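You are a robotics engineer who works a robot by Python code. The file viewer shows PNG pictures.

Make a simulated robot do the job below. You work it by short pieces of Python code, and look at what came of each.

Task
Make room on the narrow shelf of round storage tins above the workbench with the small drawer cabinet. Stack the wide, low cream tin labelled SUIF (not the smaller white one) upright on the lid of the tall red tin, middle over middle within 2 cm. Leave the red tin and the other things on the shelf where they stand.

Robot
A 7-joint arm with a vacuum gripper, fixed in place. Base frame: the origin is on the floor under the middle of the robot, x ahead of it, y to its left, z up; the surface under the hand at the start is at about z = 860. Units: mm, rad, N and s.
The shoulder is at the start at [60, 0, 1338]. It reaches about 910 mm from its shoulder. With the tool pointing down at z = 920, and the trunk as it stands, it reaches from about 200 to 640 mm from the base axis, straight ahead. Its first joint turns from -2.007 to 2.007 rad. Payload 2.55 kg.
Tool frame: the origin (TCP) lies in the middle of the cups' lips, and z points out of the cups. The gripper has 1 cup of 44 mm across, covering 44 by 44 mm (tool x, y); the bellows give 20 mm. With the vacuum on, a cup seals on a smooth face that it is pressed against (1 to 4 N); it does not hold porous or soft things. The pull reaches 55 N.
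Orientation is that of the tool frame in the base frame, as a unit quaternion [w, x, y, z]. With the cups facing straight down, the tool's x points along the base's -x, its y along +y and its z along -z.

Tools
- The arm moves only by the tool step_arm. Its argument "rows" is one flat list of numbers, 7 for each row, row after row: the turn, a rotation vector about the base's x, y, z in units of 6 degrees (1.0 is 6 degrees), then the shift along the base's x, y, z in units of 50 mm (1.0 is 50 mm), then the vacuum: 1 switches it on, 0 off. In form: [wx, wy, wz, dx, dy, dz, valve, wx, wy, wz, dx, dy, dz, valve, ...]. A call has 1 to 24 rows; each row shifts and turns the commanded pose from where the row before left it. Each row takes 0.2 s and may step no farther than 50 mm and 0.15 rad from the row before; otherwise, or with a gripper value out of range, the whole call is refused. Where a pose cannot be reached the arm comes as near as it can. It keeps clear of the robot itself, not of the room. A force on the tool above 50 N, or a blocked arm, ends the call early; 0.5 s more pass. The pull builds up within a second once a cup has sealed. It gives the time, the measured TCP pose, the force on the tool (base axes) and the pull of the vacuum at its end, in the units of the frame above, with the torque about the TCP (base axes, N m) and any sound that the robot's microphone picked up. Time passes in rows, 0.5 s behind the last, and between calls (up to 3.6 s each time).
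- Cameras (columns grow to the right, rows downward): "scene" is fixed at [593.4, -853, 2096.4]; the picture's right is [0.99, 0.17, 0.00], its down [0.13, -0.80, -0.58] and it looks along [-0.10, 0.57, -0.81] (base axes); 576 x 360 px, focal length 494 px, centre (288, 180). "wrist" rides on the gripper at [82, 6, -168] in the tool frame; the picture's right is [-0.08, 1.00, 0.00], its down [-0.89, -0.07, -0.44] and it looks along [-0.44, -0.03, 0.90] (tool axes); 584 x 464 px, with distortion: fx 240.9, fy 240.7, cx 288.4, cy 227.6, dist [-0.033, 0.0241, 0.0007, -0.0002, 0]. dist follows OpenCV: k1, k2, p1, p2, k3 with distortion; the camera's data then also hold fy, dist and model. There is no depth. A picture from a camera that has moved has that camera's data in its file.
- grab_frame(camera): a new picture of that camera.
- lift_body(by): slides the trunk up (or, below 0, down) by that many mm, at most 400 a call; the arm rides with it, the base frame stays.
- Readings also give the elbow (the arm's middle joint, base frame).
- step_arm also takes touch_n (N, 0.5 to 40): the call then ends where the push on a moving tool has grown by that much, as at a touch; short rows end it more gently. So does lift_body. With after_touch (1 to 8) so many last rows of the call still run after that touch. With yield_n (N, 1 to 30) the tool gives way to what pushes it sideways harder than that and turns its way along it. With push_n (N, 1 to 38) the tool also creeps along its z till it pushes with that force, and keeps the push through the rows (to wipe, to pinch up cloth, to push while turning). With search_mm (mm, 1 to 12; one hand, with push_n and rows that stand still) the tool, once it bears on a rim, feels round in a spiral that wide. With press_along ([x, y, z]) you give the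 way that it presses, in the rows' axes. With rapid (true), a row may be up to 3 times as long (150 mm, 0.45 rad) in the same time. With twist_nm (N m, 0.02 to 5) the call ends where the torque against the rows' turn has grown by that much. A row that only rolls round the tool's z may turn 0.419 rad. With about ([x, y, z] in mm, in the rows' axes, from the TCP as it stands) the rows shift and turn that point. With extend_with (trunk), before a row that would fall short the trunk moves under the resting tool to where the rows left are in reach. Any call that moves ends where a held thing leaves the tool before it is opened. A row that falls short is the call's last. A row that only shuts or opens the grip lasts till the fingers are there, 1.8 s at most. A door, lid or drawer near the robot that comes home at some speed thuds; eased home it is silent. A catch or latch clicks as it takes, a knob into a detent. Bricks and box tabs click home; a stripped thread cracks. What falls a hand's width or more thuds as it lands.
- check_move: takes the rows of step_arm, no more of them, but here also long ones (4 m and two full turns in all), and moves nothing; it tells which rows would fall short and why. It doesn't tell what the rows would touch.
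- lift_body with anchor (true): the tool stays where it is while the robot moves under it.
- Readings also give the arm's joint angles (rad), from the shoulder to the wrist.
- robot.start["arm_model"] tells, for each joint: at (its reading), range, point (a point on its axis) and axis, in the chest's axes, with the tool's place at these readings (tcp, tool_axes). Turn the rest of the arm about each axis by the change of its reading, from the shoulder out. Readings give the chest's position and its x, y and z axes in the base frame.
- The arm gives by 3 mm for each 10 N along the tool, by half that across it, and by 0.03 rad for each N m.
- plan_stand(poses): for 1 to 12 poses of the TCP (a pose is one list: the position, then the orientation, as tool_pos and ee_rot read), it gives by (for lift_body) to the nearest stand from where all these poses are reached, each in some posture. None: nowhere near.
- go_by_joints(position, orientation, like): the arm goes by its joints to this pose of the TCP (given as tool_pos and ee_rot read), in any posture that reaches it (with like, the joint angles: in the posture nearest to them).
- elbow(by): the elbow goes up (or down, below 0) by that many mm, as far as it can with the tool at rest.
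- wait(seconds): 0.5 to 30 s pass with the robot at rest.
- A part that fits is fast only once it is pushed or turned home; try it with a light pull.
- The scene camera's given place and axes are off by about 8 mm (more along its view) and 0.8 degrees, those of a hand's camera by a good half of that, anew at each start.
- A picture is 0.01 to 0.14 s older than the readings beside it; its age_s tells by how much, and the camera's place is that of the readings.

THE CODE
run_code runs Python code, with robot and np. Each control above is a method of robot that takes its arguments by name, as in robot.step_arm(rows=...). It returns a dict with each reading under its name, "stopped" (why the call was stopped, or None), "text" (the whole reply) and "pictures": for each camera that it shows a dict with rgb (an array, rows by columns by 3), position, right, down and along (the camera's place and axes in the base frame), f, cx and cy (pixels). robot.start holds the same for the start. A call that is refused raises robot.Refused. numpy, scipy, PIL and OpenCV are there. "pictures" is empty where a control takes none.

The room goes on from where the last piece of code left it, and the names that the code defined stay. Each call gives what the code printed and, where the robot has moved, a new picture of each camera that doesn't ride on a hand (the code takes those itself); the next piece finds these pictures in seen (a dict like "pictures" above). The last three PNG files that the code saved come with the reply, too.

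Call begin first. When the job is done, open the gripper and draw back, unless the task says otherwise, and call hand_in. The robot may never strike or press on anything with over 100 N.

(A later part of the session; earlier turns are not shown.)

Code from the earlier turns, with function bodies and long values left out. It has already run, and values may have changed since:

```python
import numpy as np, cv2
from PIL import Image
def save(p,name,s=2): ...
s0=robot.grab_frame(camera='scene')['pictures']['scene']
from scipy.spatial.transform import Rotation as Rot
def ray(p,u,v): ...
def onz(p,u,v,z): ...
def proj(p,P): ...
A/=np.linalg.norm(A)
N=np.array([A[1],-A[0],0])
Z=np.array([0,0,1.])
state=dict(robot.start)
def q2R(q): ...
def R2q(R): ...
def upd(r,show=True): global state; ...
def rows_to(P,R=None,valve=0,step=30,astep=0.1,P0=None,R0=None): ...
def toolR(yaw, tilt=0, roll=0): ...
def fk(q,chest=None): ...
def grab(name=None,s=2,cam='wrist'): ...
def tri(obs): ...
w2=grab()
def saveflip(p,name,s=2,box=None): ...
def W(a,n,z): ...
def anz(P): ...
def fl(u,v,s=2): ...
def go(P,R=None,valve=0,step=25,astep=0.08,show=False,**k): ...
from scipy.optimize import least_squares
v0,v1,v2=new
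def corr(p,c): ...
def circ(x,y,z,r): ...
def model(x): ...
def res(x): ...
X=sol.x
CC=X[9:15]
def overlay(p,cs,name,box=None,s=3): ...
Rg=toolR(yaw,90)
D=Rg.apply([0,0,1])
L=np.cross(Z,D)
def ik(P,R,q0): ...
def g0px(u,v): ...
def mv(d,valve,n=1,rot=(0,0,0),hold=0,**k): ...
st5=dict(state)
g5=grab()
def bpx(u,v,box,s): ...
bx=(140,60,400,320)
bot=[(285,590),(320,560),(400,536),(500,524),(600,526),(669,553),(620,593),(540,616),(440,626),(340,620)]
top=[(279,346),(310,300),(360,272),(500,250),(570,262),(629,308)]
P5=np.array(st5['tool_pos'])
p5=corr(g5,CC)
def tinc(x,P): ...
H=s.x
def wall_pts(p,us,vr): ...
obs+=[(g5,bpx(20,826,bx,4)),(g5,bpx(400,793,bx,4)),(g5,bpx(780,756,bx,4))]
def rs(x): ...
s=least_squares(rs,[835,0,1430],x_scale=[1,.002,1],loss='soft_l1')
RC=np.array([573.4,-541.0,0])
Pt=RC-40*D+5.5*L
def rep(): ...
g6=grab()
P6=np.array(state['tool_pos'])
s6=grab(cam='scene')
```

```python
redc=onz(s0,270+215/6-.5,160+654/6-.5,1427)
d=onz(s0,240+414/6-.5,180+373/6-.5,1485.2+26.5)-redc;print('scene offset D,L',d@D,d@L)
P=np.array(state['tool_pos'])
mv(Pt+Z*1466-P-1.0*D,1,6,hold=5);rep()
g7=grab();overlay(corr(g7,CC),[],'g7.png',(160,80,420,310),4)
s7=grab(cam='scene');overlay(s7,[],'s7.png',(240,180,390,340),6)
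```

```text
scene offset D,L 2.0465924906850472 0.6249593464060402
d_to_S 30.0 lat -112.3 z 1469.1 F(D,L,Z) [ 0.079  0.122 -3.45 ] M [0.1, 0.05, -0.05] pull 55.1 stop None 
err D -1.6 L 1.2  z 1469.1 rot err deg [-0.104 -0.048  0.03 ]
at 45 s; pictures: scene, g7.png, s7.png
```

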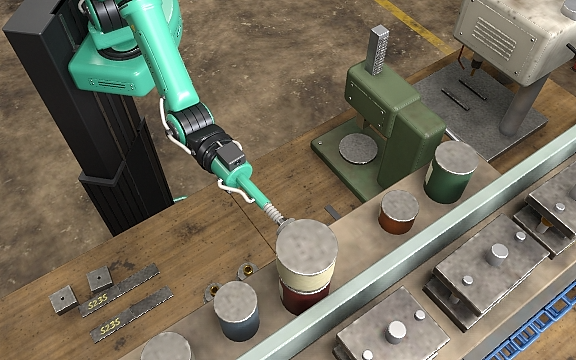

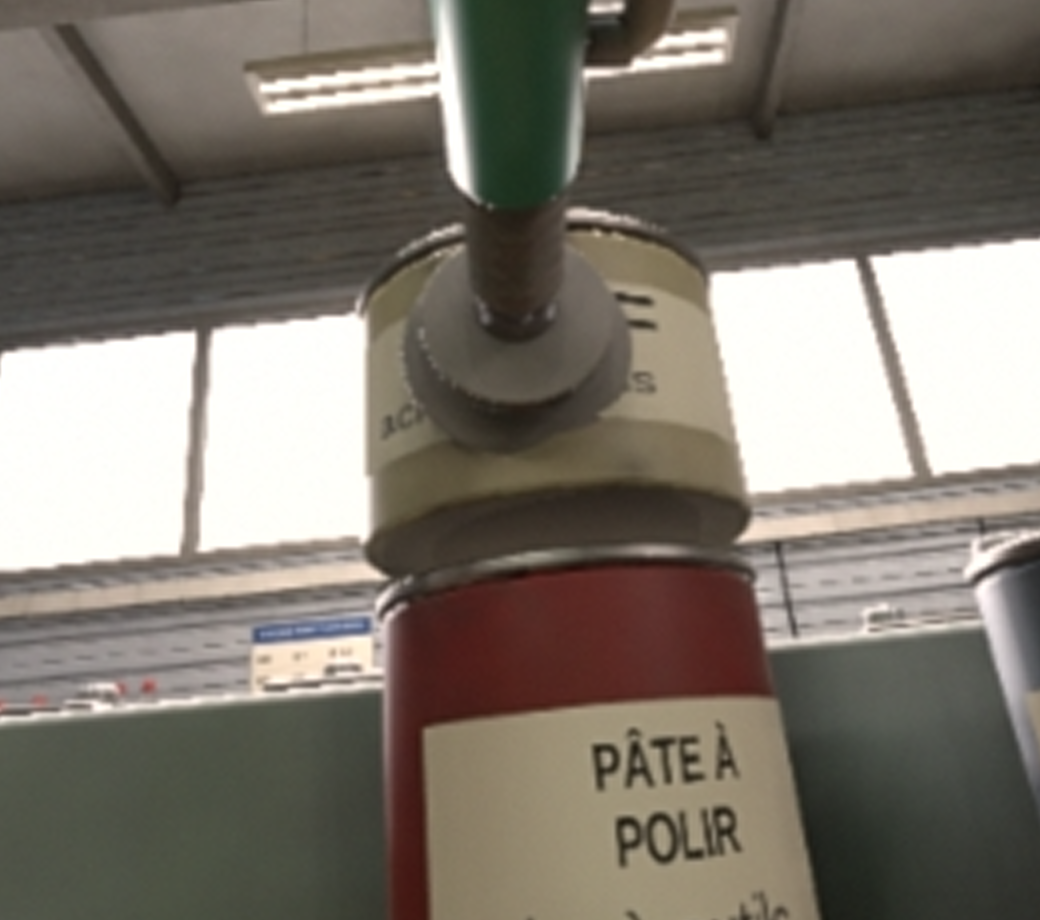

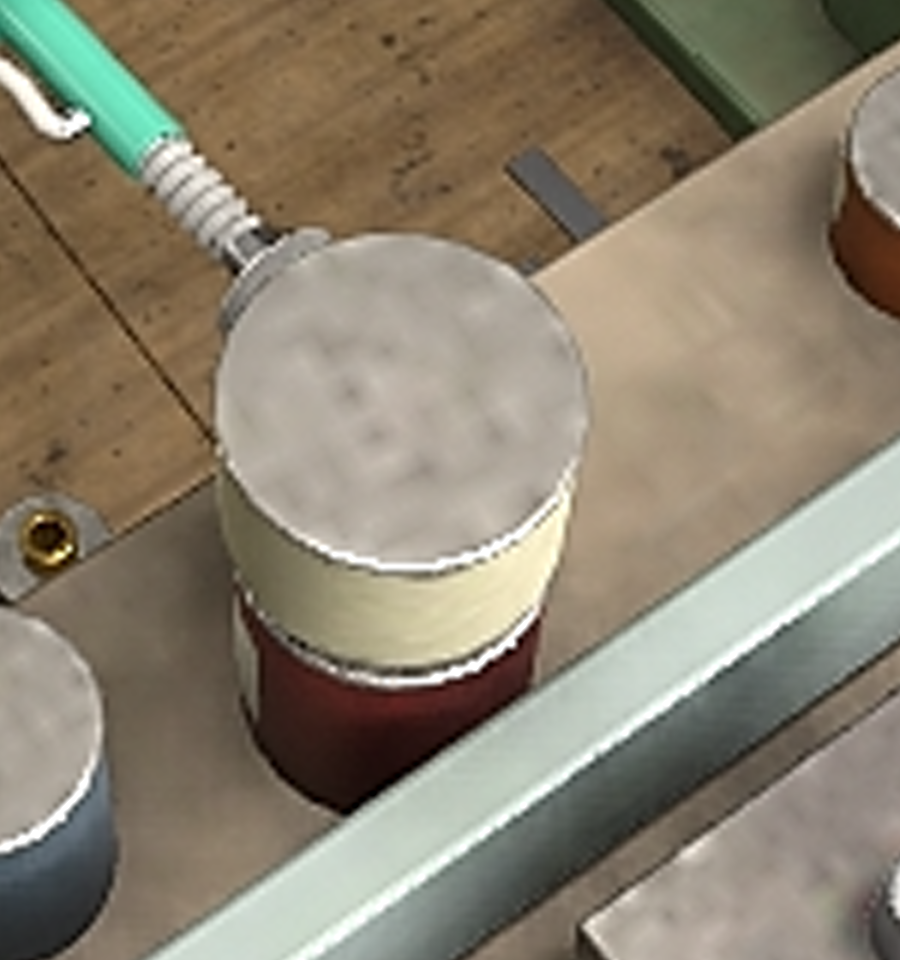

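```python
mv(-Z*5+D*0.7-L*0.7,1,3,hold=4)
for i in range(12):
    r=mv(-Z*1.2,1,1,hold=5)
    if r['mean force'][2]>-0.6 or r['stopped']: break
rep()
g8=grab();overlay(corr(g8,CC),[],'g8.png',(160,80,420,310),4)
s8=grab(cam='scene');overlay(s8,[],'s8.png',(240,180,390,340),6)
```

```text
d_to_S 30.6 lat -114.0 z 1461.6 F(D,L,Z) [-0.117  0.15  -3.58 ] M [0.12, 0.06, -0.1] pull 54.6 stop None 
d_to_S 31.1 lat -113.6 z 1462.0 F(D,L,Z) [-0.099  0.007 -3.66 ] M [0.1, 0.08, -0.05] pull 54.7 stop None 
d_to_S 31.0 lat -113.4 z 1460.9 F(D,L,Z) [-0.235  0.194 -3.25 ] M [0.05, 0.05, -0.1] pull 54.8 stop None 
d_to_S 29.2 lat -114.0 z 1460.0 F(D,L,Z) [-0.56  -0.301 -1.62 ] M [-0.03, -0.07, -0.1] pull 55.2 stop None 
d_to_S 31.4 lat -113.7 z 1459.4 F(D,L,Z) [0.372 0.045 0.43 ] M [-0.19, -0.14, -0.09] pull 54.9 stop None 
err D -3.1 L -0.1  z 1459.4 rot err deg [-0.502 -0.418  0.106]
at 52 s; pictures: scene, g8.png, s8.png
```

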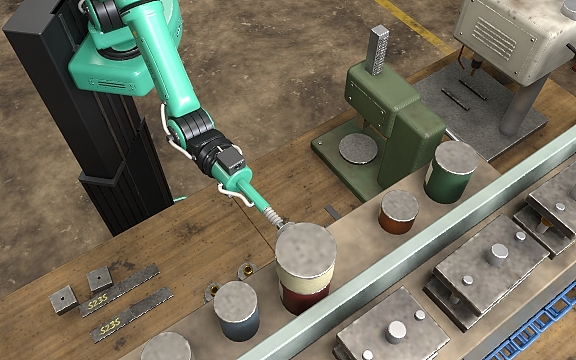

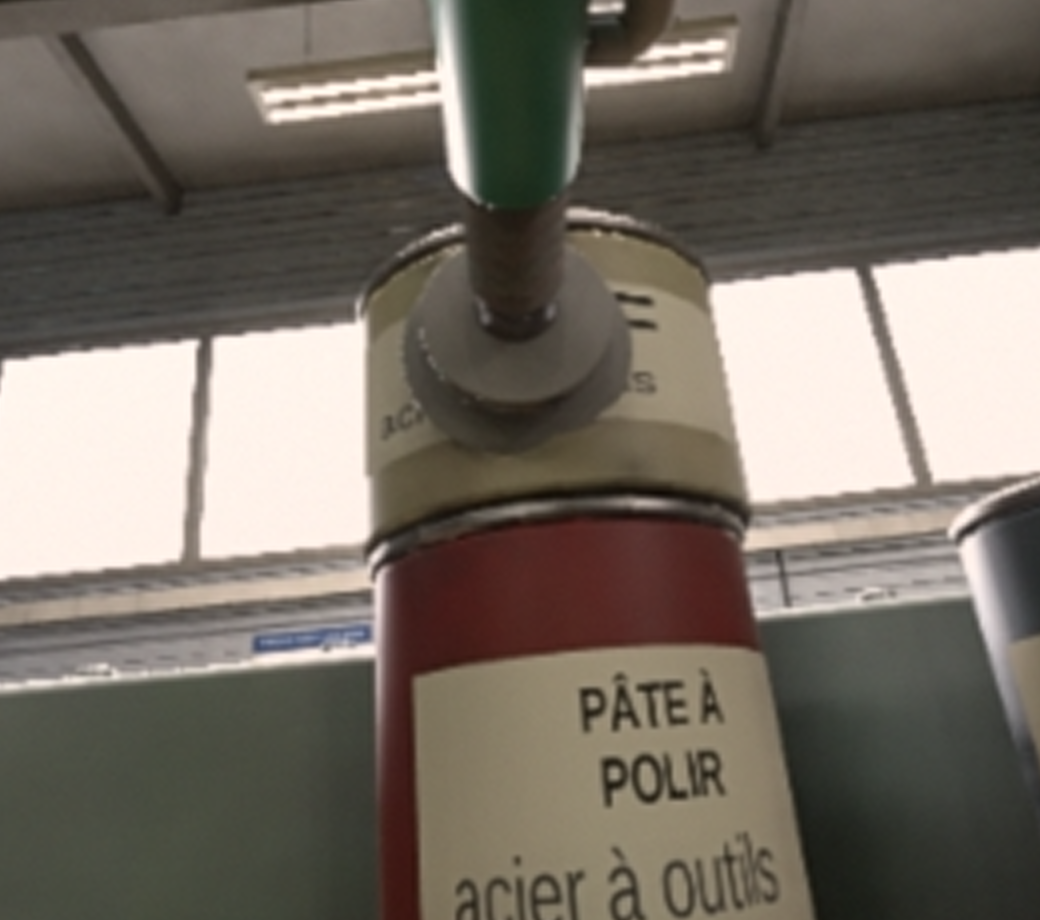

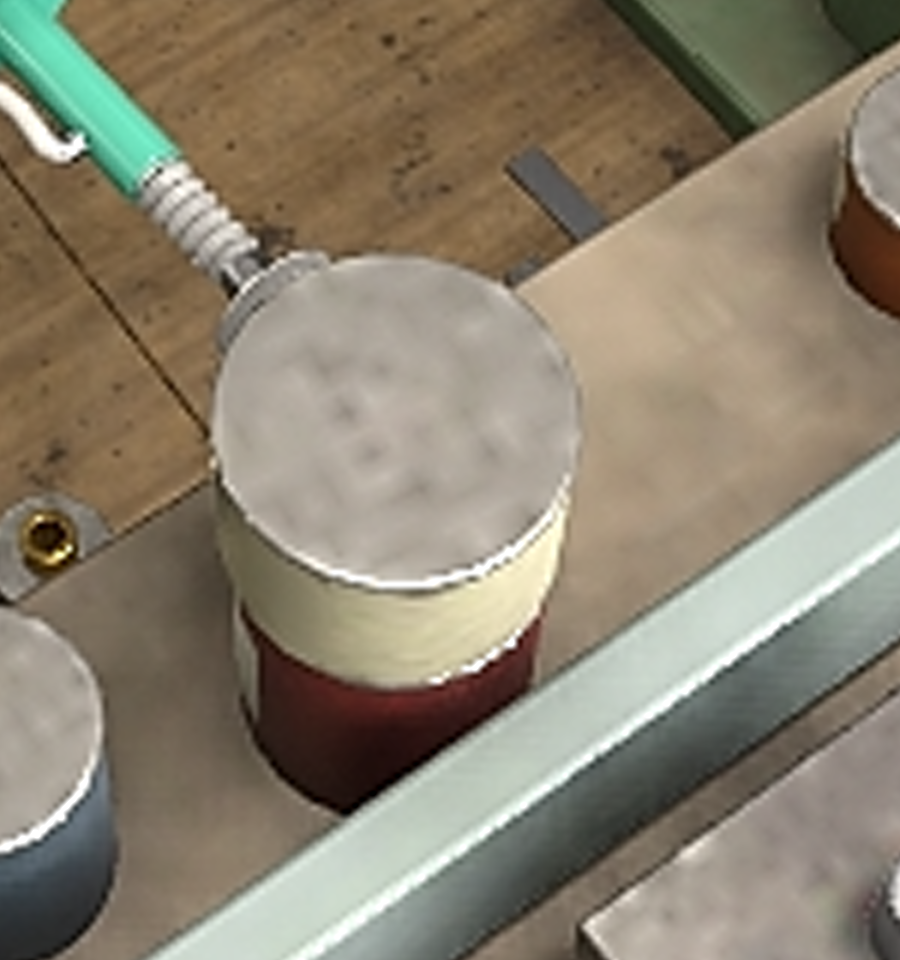

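```python
r=mv(np.zeros(3),0,1,hold=7)
if r['pull']<1:
    mv(-D*12,0,6,hold=3)
    mv(-D*70,0,7,hold=3)
g9=grab();overlay(corr(g9,CC),[],'g9.png',(160,80,420,310),4)
s9=grab(cam='scene');overlay(s9,[],'s9.png',(240,180,390,340),6)
```

```text
d_to_S 30.8 lat -113.6 z 1459.2 F(D,L,Z) [-0.154  0.025  0.15 ] M [-0.04, 0.03, 0.01] pull 0.0 stop None 
d_to_S 40.8 lat -115.3 z 1457.5 F(D,L,Z) [ 0.174 -0.154 -0.02 ] M [-0.01, -0.02, 0.02] pull 0.1 stop None 
d_to_S 111.5 lat -114.4 z 1457.3 F(D,L,Z) [-0.518 -0.517 -0.31 ] M [-0.02, 0.01, 0.0] pull 0.0 stop None
at 59 s; pictures: scene, g9.png, s9.png
```

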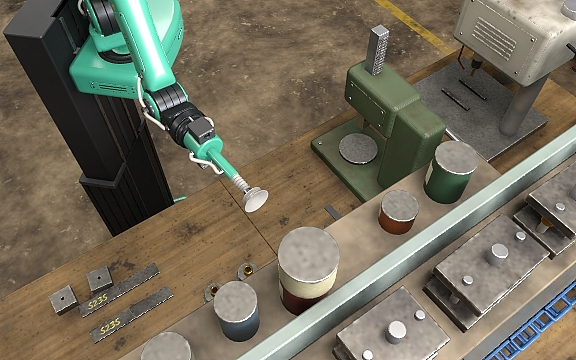

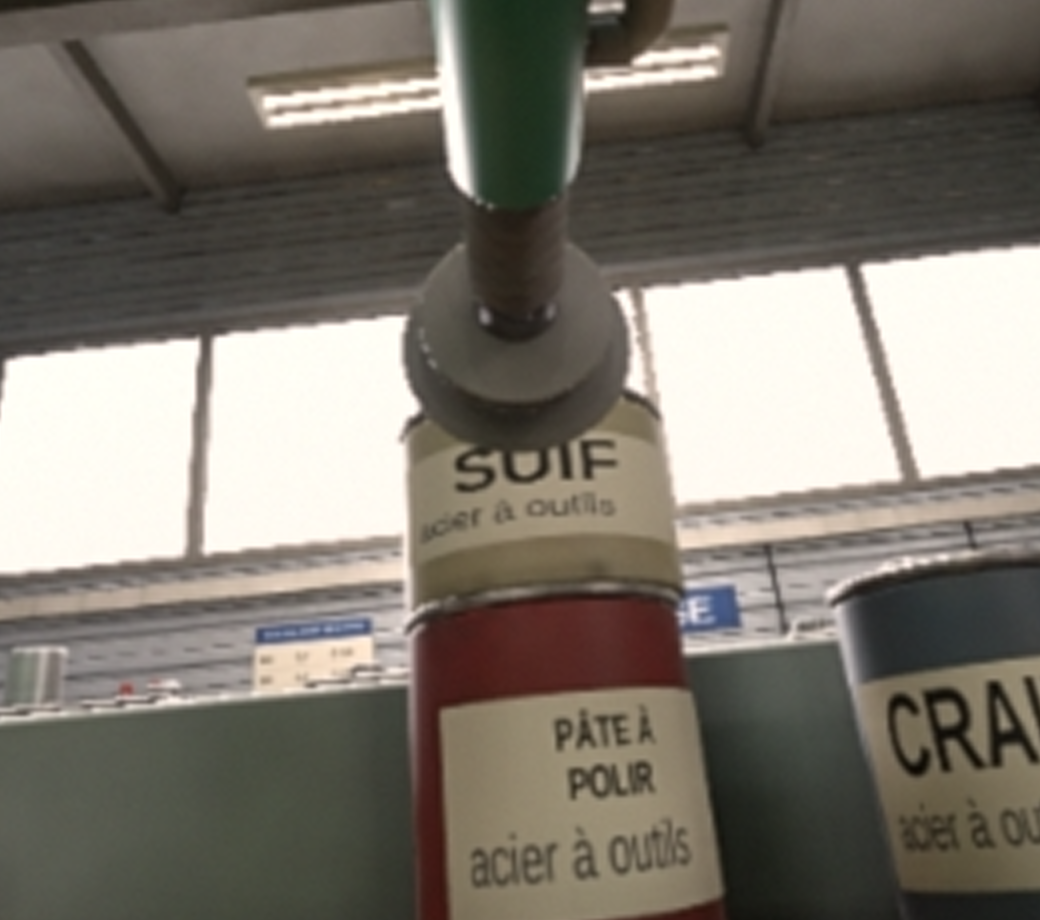

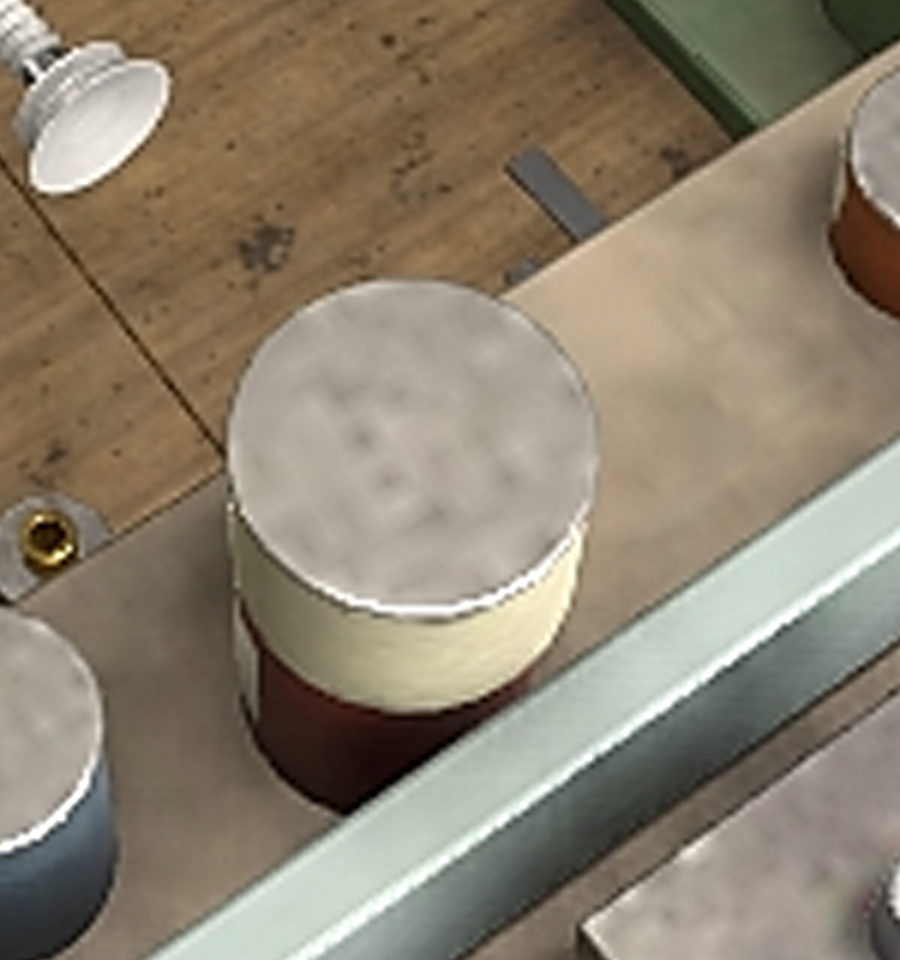

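```python
d=onz(s0,240+413/6-.5,180+448/6-.5,1427+58.5)-redc;print('scene offset D,L',d@D,d@L,np.hypot(*d[:2]))
P=np.array(state['tool_pos'])
go(P-D*50+L*70+Z*60,toolR(-41,80),step=15)
upd(robot.wait(seconds=3))
gf=grab();saveflip(gf,'gf.png',2)
sf=grab(cam='scene')
both=np.vstack([s0['rgb'],sf['rgb']]);Image.fromarray(both).resize((1152,1440),Image.LANCZOS).save('cmp.png')
mod=model(X)
overlay(corr(gf,CC),[mod[('red','top')],mod[('red','bot')],circ(X[4],X[5],1485.5,42.8)],'gf2.png',(100,60,360,300),4)
```

```text
scene offset D,L 6.367282954479153 -2.2458322902928205 6.7517445818486665
at [  90.315  609.913 1517.6  ] F [-0.3, 0.3, -0.2] pull 0.1 q [0.714, 0.007, 0.021, 2.272, -0.003, -0.555, 0.005] stopped None
time_s: 64.3
tool_pos: [491.9, -371.5, 1517.5]
ee_rot: [0.603, 0.268, 0.718, -0.223]
force: [0.3, -0.2, 0.1]
mean force: [0.03, -0.04, -0.05]
moment: [0.0, 0.01, 0.0]
pull: 0.2
joint angles: [0.714, 0.007, 0.021, 2.272, -0.002, -0.555, 0.005]
elbow: [88.9, -28.7, 1749.5]
trunk travel left (down, up): [-990.0, 0.0]
chest position: [-0.4, 1.3, 1435.9]
chest axes: [[1.0, 0.0, 0.0], [0.0, 1.0, -0.0004], [0.0, 0.0004, 1.0]]
at 64 s; pictures: scene, gf.png, cmp.png, gf2.png
```

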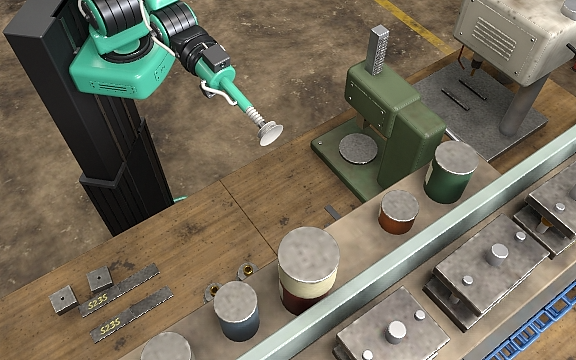

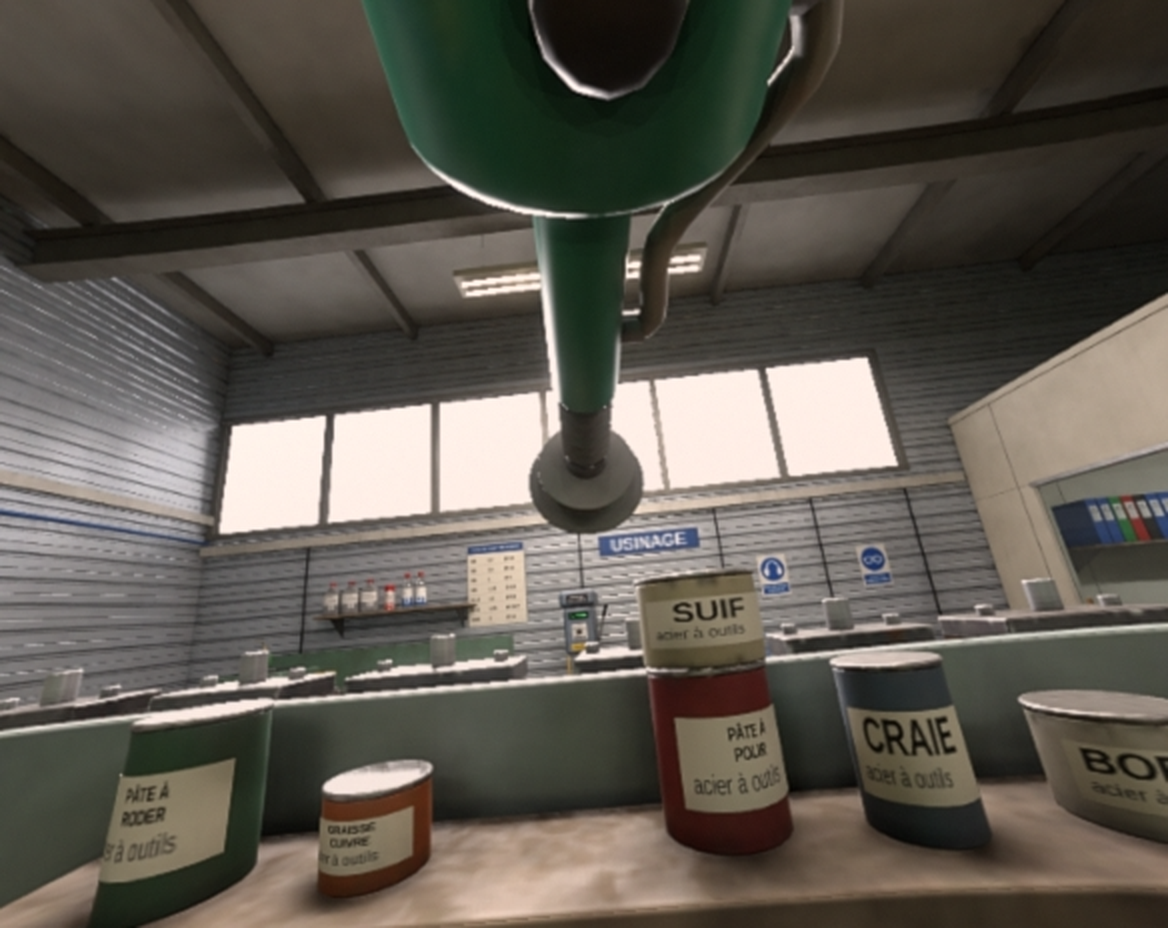

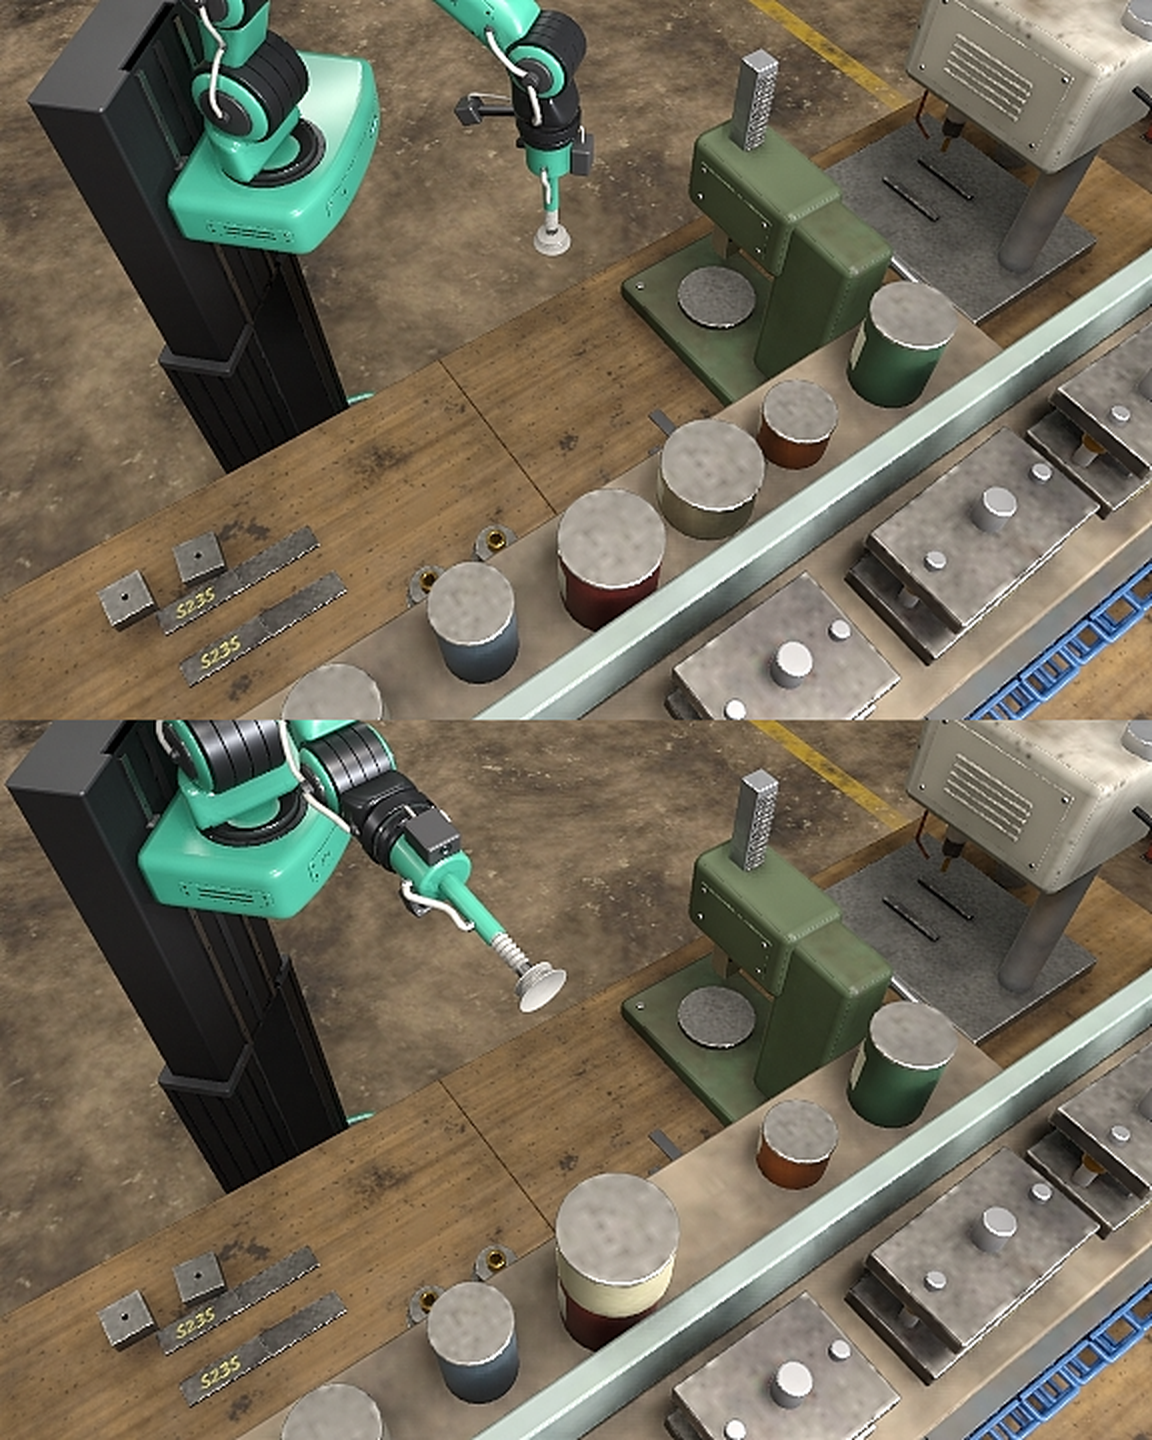

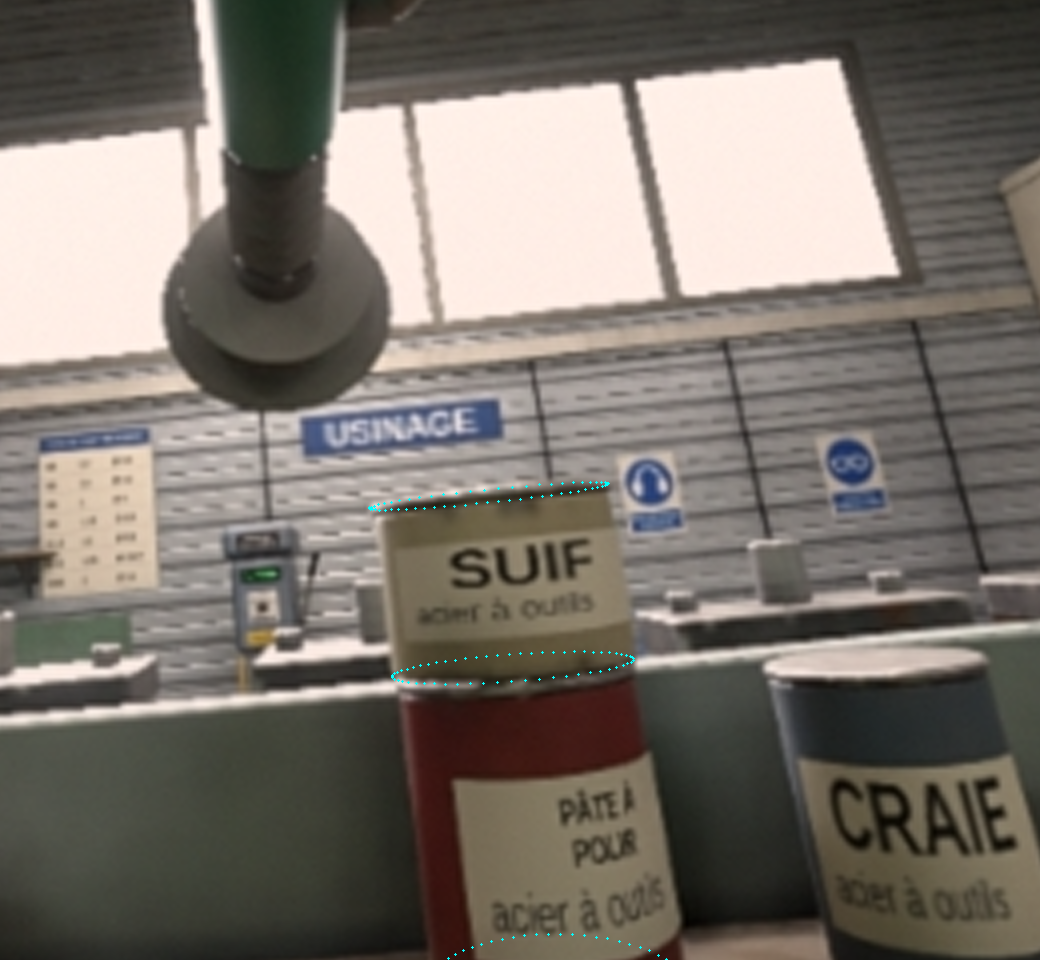

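Request:
hand_in()

```text
Handed in.
```

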